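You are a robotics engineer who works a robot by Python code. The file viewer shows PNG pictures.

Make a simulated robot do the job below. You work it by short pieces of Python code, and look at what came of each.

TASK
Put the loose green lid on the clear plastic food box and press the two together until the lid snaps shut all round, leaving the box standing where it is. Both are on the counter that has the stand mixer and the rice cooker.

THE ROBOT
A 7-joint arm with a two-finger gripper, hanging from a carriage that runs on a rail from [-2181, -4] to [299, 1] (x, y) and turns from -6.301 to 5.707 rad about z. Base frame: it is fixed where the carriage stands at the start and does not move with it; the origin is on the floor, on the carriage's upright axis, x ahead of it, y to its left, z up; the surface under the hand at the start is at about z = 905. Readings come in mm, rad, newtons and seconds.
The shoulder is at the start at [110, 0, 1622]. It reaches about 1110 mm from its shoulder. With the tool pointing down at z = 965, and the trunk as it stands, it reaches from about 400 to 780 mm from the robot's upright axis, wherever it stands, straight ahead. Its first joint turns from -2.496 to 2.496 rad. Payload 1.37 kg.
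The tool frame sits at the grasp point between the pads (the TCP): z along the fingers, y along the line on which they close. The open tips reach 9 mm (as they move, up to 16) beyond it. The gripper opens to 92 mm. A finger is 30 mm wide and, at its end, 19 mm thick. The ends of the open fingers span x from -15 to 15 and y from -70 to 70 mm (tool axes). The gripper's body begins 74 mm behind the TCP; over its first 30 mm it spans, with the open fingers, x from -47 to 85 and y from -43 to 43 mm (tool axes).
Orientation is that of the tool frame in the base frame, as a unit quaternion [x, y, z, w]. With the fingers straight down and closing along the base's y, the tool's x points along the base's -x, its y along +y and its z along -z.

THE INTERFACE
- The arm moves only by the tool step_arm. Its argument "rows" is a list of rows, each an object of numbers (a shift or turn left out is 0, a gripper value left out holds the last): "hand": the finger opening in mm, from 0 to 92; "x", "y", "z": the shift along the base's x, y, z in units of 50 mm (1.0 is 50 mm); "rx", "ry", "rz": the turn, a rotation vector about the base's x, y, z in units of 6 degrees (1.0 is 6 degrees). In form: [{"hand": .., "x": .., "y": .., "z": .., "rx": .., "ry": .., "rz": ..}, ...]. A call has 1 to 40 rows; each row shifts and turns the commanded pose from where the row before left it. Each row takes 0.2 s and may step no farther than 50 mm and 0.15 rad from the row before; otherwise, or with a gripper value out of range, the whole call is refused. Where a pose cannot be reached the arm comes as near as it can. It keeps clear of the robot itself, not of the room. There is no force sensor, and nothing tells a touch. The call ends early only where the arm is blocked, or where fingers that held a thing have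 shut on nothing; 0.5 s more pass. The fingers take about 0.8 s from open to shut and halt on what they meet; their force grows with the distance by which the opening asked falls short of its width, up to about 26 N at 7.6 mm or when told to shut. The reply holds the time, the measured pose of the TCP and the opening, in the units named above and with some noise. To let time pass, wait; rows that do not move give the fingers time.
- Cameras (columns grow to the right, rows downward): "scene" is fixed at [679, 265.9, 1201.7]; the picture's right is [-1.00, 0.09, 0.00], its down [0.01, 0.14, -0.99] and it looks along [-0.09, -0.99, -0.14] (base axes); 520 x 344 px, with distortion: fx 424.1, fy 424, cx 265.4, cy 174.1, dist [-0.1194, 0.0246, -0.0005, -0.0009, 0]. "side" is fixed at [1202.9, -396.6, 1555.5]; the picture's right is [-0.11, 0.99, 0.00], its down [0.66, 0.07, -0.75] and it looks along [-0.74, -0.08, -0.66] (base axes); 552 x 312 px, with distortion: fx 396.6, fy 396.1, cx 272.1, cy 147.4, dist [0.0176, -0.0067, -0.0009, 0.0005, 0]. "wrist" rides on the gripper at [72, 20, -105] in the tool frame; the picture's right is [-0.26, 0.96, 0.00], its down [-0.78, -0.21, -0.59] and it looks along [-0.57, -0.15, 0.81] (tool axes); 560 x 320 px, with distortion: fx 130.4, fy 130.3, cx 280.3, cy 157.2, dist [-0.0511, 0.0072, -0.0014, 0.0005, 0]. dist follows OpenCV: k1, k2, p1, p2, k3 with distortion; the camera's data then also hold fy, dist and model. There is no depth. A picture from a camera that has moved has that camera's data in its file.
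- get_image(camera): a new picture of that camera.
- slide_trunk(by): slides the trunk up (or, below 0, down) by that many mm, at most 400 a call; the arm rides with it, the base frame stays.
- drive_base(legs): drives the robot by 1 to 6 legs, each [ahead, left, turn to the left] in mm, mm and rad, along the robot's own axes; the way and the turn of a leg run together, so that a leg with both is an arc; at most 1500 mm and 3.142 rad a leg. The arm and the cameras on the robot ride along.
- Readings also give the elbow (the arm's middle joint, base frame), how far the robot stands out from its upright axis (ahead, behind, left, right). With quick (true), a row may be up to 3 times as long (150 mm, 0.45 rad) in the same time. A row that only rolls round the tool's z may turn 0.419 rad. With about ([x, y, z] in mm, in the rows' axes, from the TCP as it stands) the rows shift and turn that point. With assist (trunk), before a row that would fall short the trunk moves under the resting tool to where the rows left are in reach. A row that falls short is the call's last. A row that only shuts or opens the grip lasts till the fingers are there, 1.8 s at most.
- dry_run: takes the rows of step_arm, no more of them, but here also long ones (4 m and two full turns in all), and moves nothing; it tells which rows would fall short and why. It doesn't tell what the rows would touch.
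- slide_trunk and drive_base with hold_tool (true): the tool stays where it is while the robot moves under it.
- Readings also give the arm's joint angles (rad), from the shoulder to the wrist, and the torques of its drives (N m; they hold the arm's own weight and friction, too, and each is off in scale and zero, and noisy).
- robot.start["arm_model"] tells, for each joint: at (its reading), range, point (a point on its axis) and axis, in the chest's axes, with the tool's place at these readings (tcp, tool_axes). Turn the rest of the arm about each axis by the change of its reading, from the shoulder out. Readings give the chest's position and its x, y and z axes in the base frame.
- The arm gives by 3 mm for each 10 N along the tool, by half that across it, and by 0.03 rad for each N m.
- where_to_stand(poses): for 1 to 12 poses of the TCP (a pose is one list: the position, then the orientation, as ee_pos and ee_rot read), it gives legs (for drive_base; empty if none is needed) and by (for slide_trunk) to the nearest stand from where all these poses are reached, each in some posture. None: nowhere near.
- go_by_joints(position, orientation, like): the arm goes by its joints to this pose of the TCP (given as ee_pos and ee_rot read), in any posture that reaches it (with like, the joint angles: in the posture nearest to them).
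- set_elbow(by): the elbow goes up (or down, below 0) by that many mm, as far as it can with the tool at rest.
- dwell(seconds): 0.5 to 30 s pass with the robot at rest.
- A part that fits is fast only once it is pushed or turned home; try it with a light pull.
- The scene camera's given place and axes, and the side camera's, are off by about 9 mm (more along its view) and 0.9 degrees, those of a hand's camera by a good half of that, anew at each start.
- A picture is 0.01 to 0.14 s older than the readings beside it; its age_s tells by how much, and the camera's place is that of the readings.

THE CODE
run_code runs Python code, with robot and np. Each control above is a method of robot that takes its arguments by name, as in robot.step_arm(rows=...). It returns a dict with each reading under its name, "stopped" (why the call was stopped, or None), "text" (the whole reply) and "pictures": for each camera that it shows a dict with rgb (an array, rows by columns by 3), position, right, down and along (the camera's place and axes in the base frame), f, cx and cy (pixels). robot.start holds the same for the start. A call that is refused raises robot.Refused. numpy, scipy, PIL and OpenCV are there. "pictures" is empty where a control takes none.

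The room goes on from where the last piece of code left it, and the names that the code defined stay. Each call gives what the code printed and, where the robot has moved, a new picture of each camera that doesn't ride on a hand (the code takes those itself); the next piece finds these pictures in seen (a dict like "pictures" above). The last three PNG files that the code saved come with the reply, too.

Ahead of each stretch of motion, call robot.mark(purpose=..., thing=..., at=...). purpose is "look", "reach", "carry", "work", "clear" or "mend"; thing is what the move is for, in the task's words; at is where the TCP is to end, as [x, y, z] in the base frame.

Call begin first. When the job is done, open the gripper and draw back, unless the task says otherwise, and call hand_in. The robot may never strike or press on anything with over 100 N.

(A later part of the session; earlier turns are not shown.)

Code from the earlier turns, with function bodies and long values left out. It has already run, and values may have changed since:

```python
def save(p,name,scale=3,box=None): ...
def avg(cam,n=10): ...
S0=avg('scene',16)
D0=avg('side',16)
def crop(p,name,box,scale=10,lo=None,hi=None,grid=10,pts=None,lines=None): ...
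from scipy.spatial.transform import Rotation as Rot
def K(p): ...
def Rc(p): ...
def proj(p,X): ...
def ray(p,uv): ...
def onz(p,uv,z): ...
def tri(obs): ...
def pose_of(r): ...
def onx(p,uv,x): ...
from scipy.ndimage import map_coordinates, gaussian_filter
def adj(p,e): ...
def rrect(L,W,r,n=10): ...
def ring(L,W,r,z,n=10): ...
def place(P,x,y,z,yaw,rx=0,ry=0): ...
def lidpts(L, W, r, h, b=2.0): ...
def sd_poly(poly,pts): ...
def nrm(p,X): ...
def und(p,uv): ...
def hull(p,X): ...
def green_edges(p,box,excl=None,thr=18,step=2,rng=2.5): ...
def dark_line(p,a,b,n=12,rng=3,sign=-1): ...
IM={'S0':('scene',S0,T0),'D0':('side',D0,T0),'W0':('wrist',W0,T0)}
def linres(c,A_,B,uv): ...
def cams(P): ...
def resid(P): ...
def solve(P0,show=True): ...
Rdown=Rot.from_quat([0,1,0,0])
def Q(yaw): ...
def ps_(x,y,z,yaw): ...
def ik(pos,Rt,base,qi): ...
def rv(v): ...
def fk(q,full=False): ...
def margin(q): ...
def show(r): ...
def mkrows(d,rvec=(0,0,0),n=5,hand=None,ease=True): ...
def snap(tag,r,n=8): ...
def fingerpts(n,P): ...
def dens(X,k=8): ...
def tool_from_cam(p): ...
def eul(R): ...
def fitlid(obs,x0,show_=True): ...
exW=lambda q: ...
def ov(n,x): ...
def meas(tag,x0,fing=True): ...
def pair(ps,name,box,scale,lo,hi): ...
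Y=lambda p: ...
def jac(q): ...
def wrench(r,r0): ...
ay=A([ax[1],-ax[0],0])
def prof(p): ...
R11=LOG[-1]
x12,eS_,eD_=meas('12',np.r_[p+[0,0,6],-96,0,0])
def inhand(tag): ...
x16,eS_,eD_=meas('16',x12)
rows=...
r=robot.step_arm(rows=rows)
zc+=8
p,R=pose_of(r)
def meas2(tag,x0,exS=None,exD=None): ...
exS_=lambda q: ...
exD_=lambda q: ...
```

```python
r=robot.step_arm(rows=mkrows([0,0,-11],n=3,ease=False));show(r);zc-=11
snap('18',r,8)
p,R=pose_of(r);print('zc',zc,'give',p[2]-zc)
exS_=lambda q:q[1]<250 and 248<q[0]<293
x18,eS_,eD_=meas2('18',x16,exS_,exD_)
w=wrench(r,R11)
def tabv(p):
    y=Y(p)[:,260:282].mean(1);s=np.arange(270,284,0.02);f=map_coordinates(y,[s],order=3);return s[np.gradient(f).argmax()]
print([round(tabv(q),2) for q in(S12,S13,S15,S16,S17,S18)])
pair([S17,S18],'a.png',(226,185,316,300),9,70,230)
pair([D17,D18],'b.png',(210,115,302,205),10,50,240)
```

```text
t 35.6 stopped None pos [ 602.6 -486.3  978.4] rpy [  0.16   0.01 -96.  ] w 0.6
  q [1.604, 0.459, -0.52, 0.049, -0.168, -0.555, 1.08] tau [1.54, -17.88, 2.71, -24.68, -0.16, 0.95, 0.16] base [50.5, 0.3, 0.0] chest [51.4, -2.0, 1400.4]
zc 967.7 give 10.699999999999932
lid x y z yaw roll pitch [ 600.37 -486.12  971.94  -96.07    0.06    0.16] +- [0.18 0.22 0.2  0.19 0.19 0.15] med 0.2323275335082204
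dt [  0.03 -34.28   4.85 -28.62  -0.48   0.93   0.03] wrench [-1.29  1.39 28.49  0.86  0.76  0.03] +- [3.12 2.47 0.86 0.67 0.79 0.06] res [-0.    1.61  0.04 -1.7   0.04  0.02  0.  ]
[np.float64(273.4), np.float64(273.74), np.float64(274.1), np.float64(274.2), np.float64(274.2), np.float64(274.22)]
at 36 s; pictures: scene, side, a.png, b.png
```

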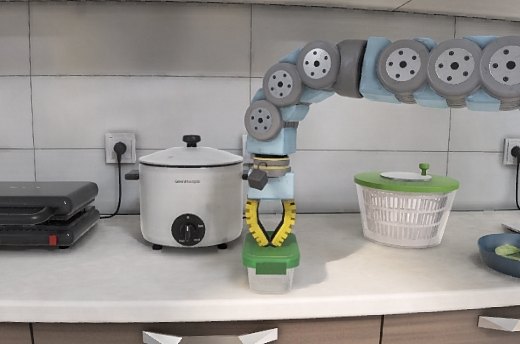

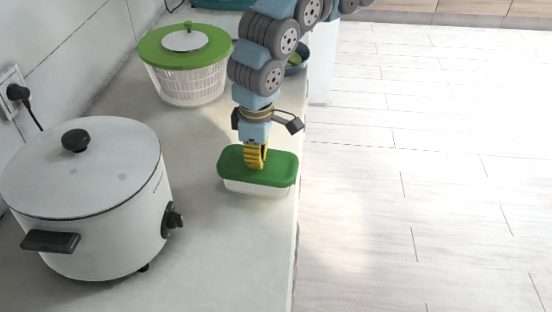

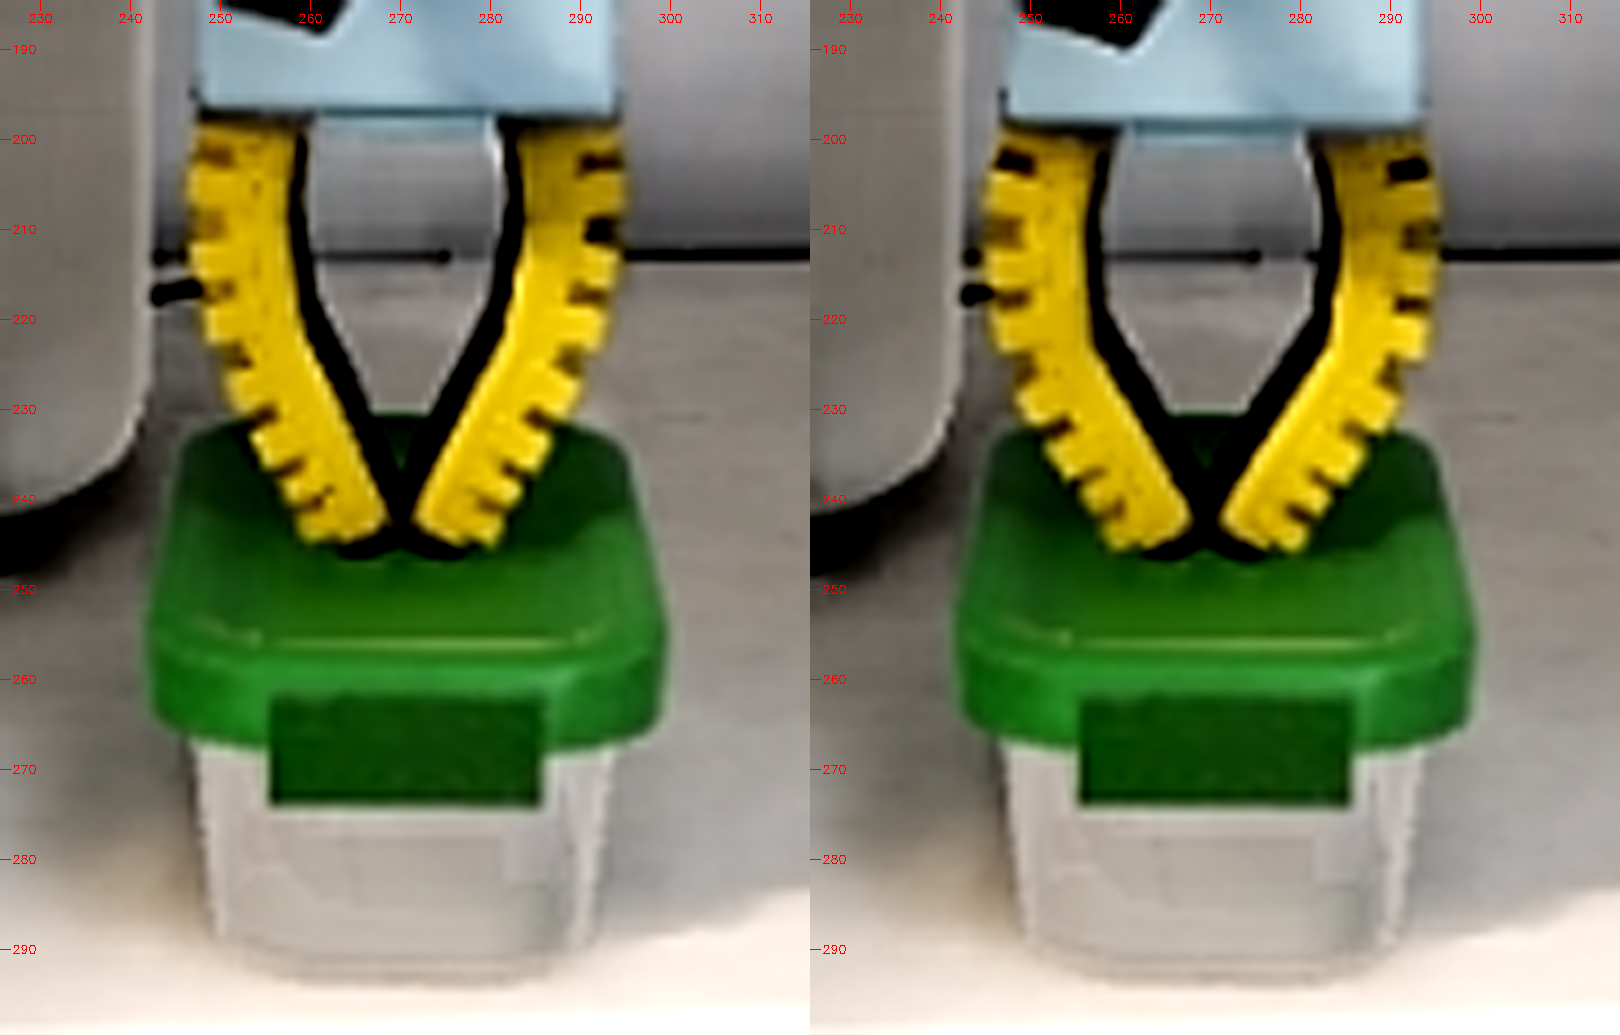

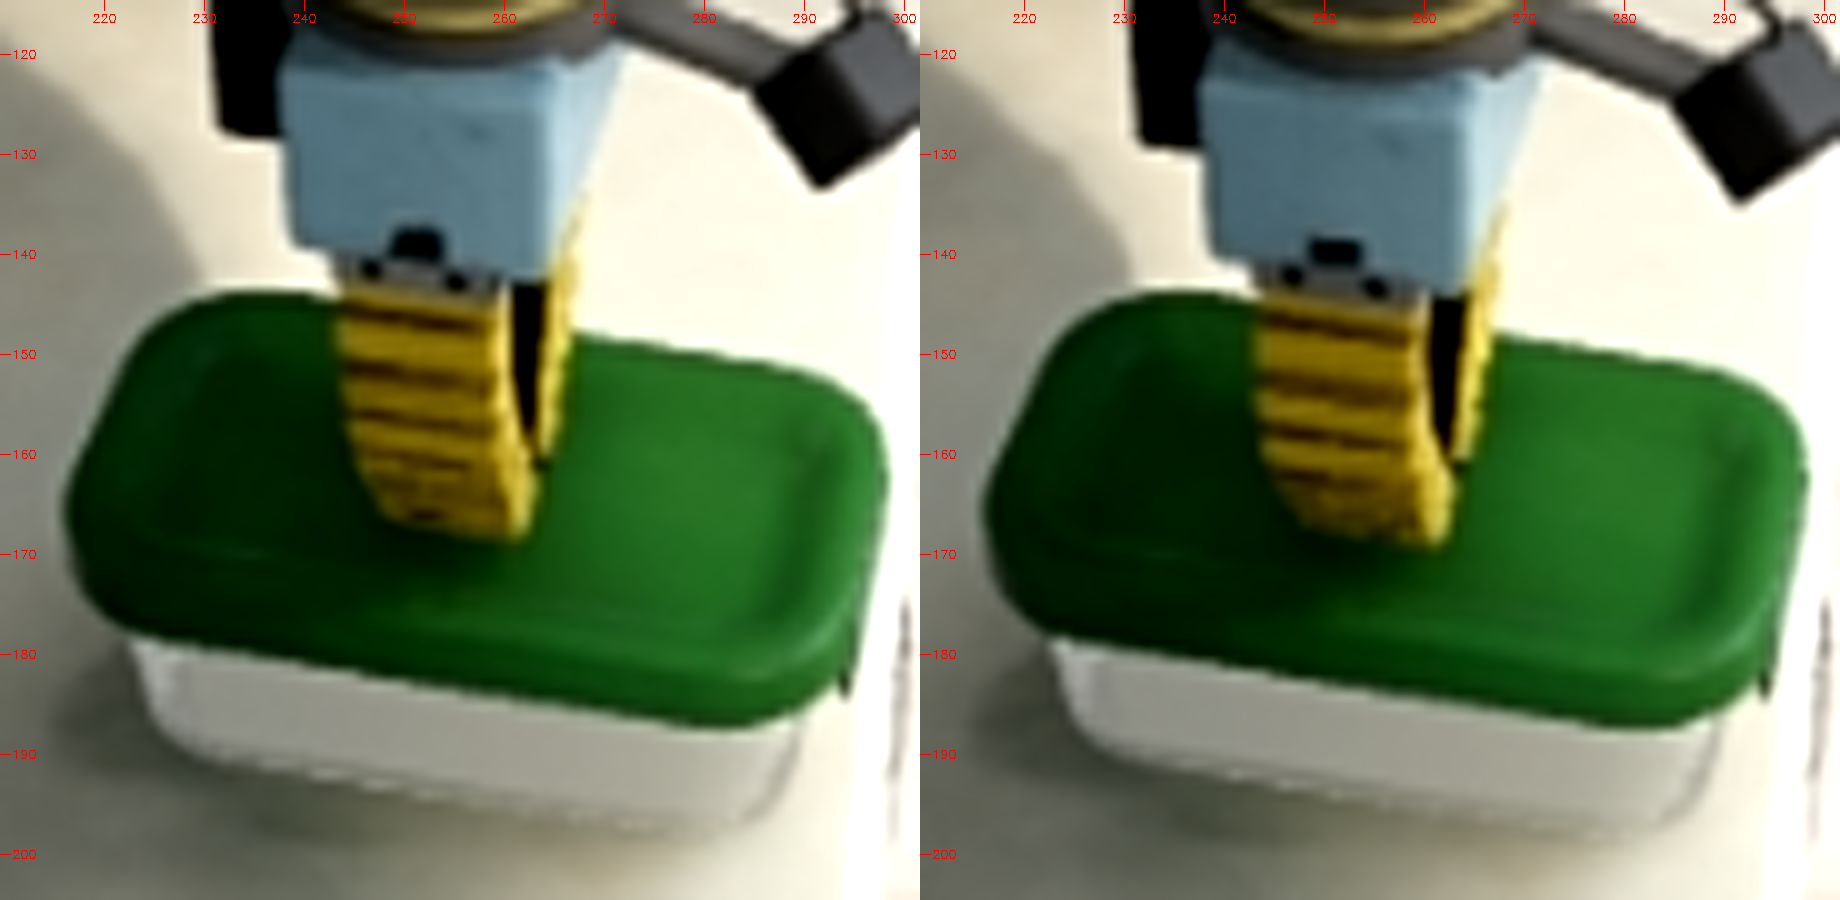

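```python
robot.mark(purpose='clear',thing='green lid',at=[600,-486,1075])
rows=mkrows([0,0,12],n=1)+mkrows([0,0,20],n=1)+mkrows([0,0,60],n=2,hand=92)+mkrows([0,0,15],n=1)
d=robot.dry_run(rows=rows)['text'];print(d)
assert d.startswith('every row')
r=robot.step_arm(rows=rows);show(r)
snap('19',r,8)
x19,eS_,eD_=meas2('19',x16);print(tabv(S19))
pair([S0,S19],'a.png',(226,215,316,300),9,70,230)
pair([D0,D19],'b.png',(210,125,302,205),10,50,240)
crop(W19,'c.png',(120,0,440,260),4,grid=20)
```

```text
every row is in reach
t 37.0 stopped None pos [ 601.9 -484.2 1074.7] rpy [ -0.09   0.08 -96.  ] w 92.2
  q [1.651, 0.538, -0.552, 0.051, 0.038, -0.599, 1.129] tau [1.26, 15.37, 0.57, 4.19, 0.23, -0.18, 0.11] base [50.5, 0.3, 0.0] chest [49.0, -1.2, 1399.6]
lid x y z yaw roll pitch [ 599.89 -485.93  972.07  -95.84    0.25    0.03] +- [0.14 0.2  0.13 0.16 0.16 0.09] med 0.2898231534173294
274.1999999999962
at 37 s; pictures: scene, side, a.png, b.png, c.png
```

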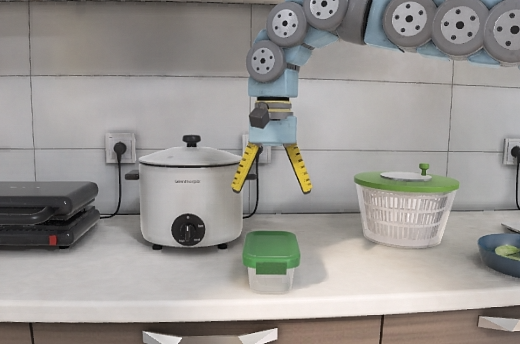

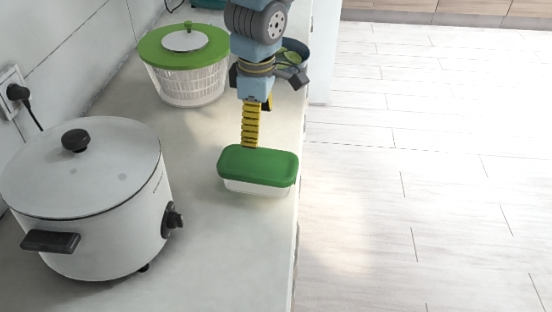

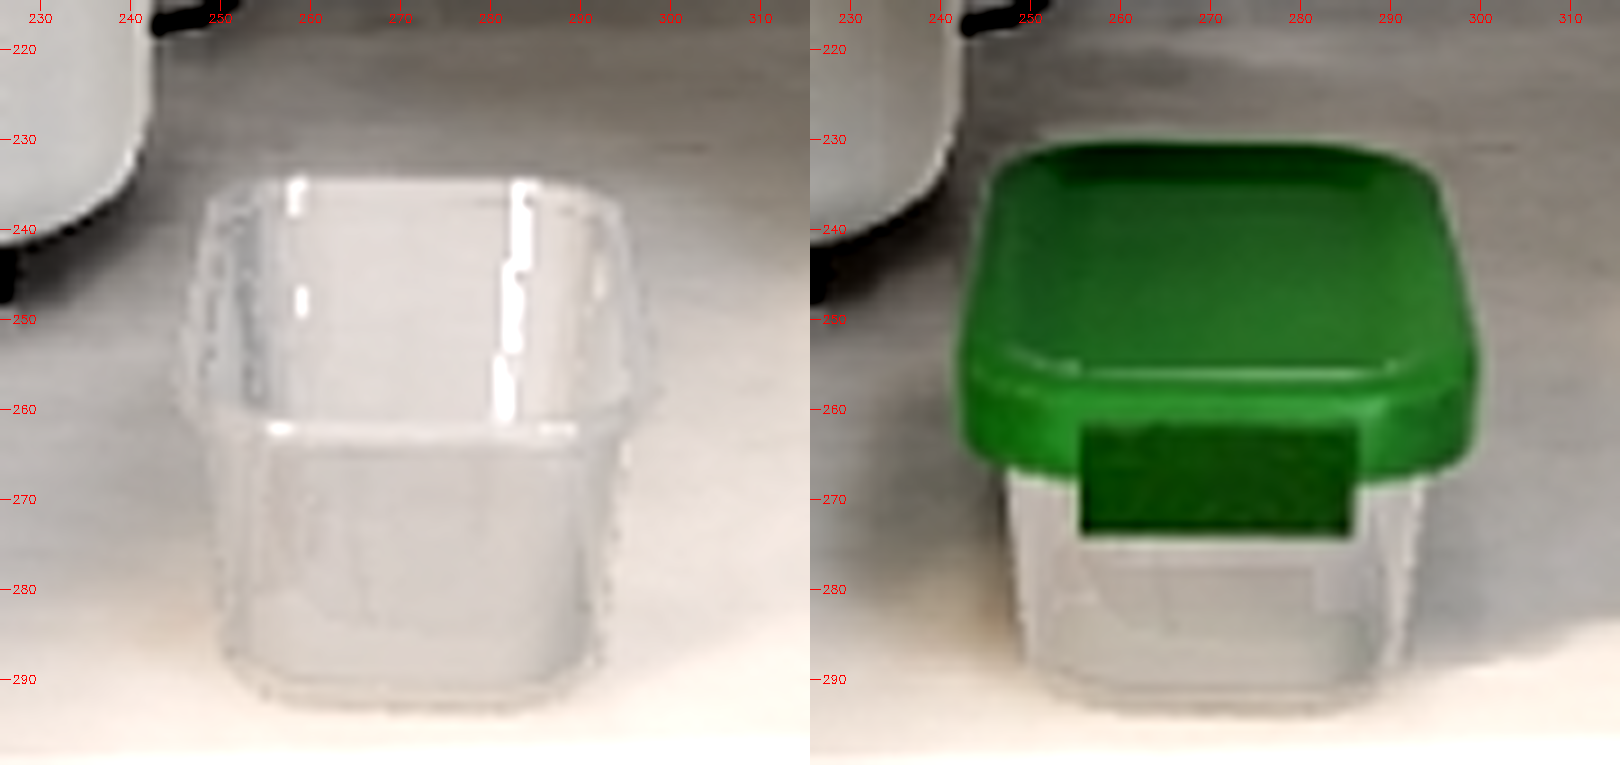

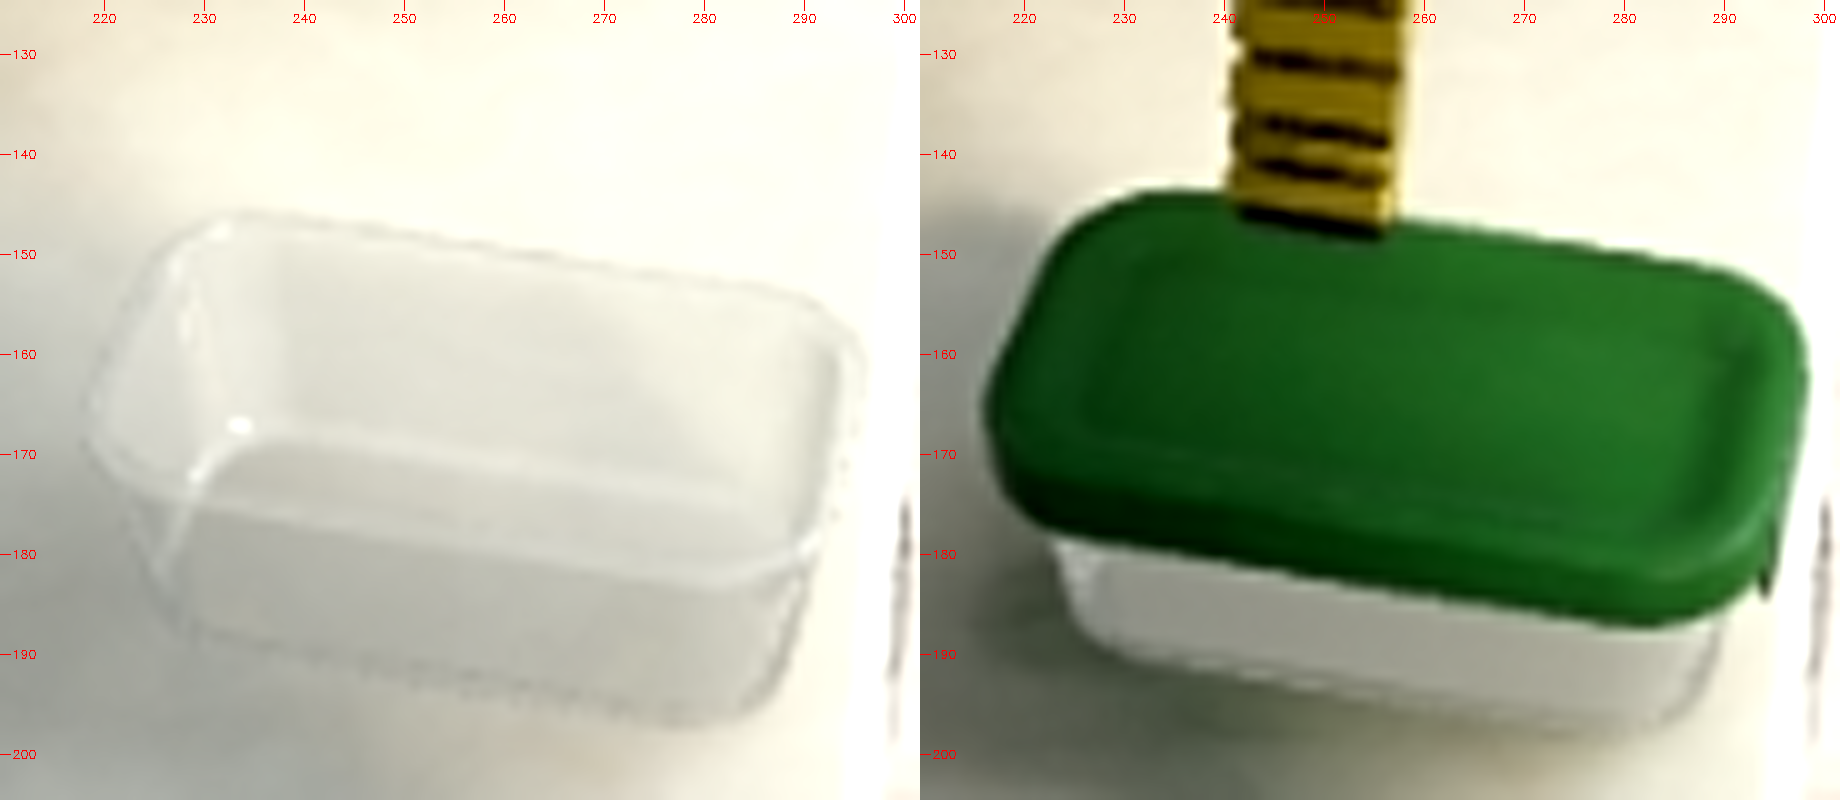

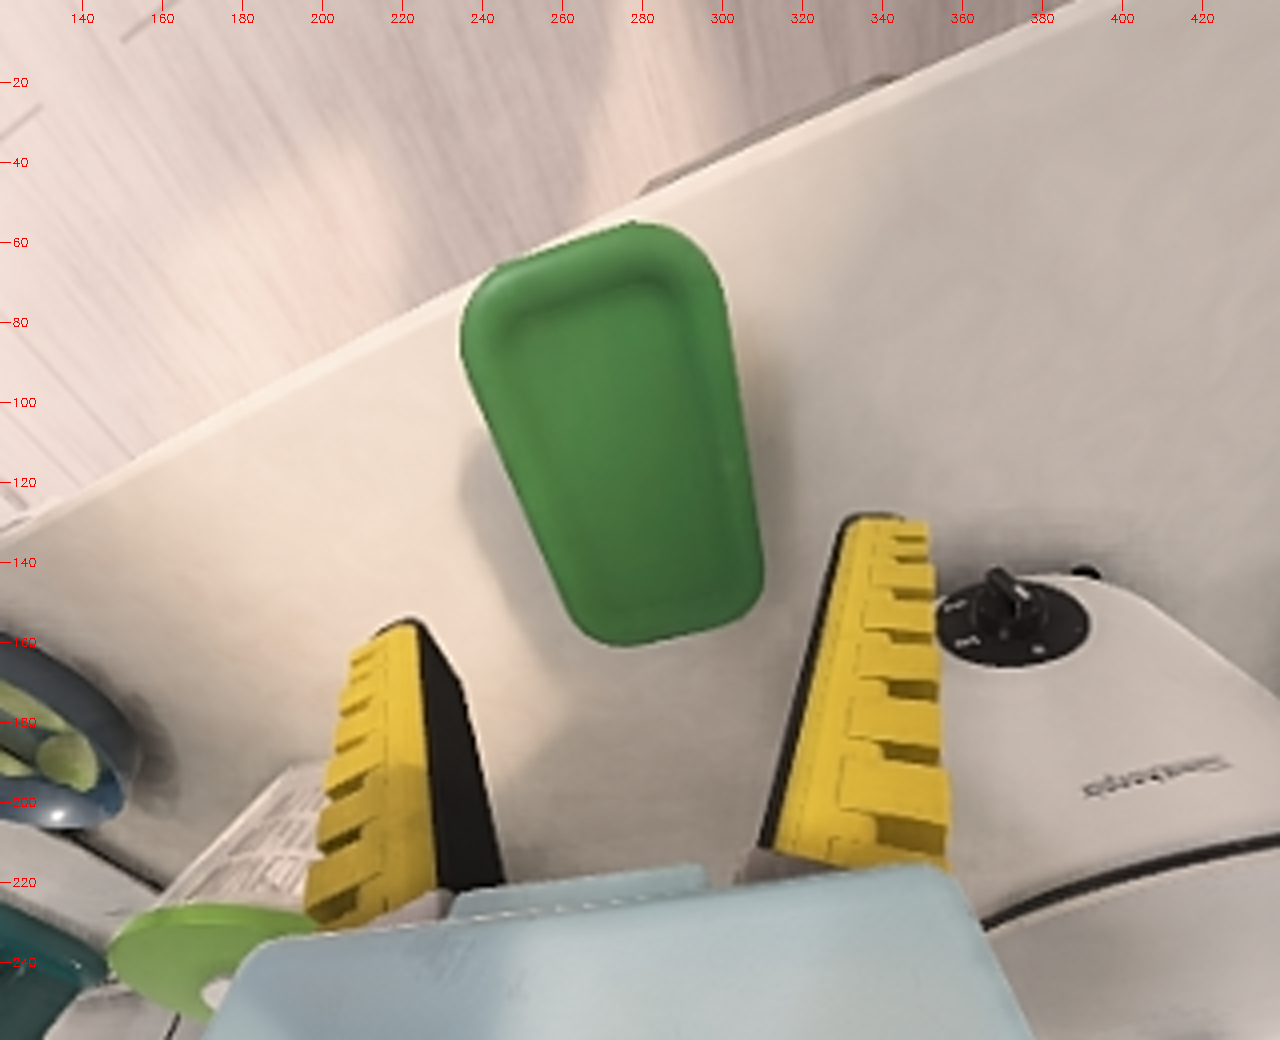

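Request:
hand_in()

```text
Handed in.
```

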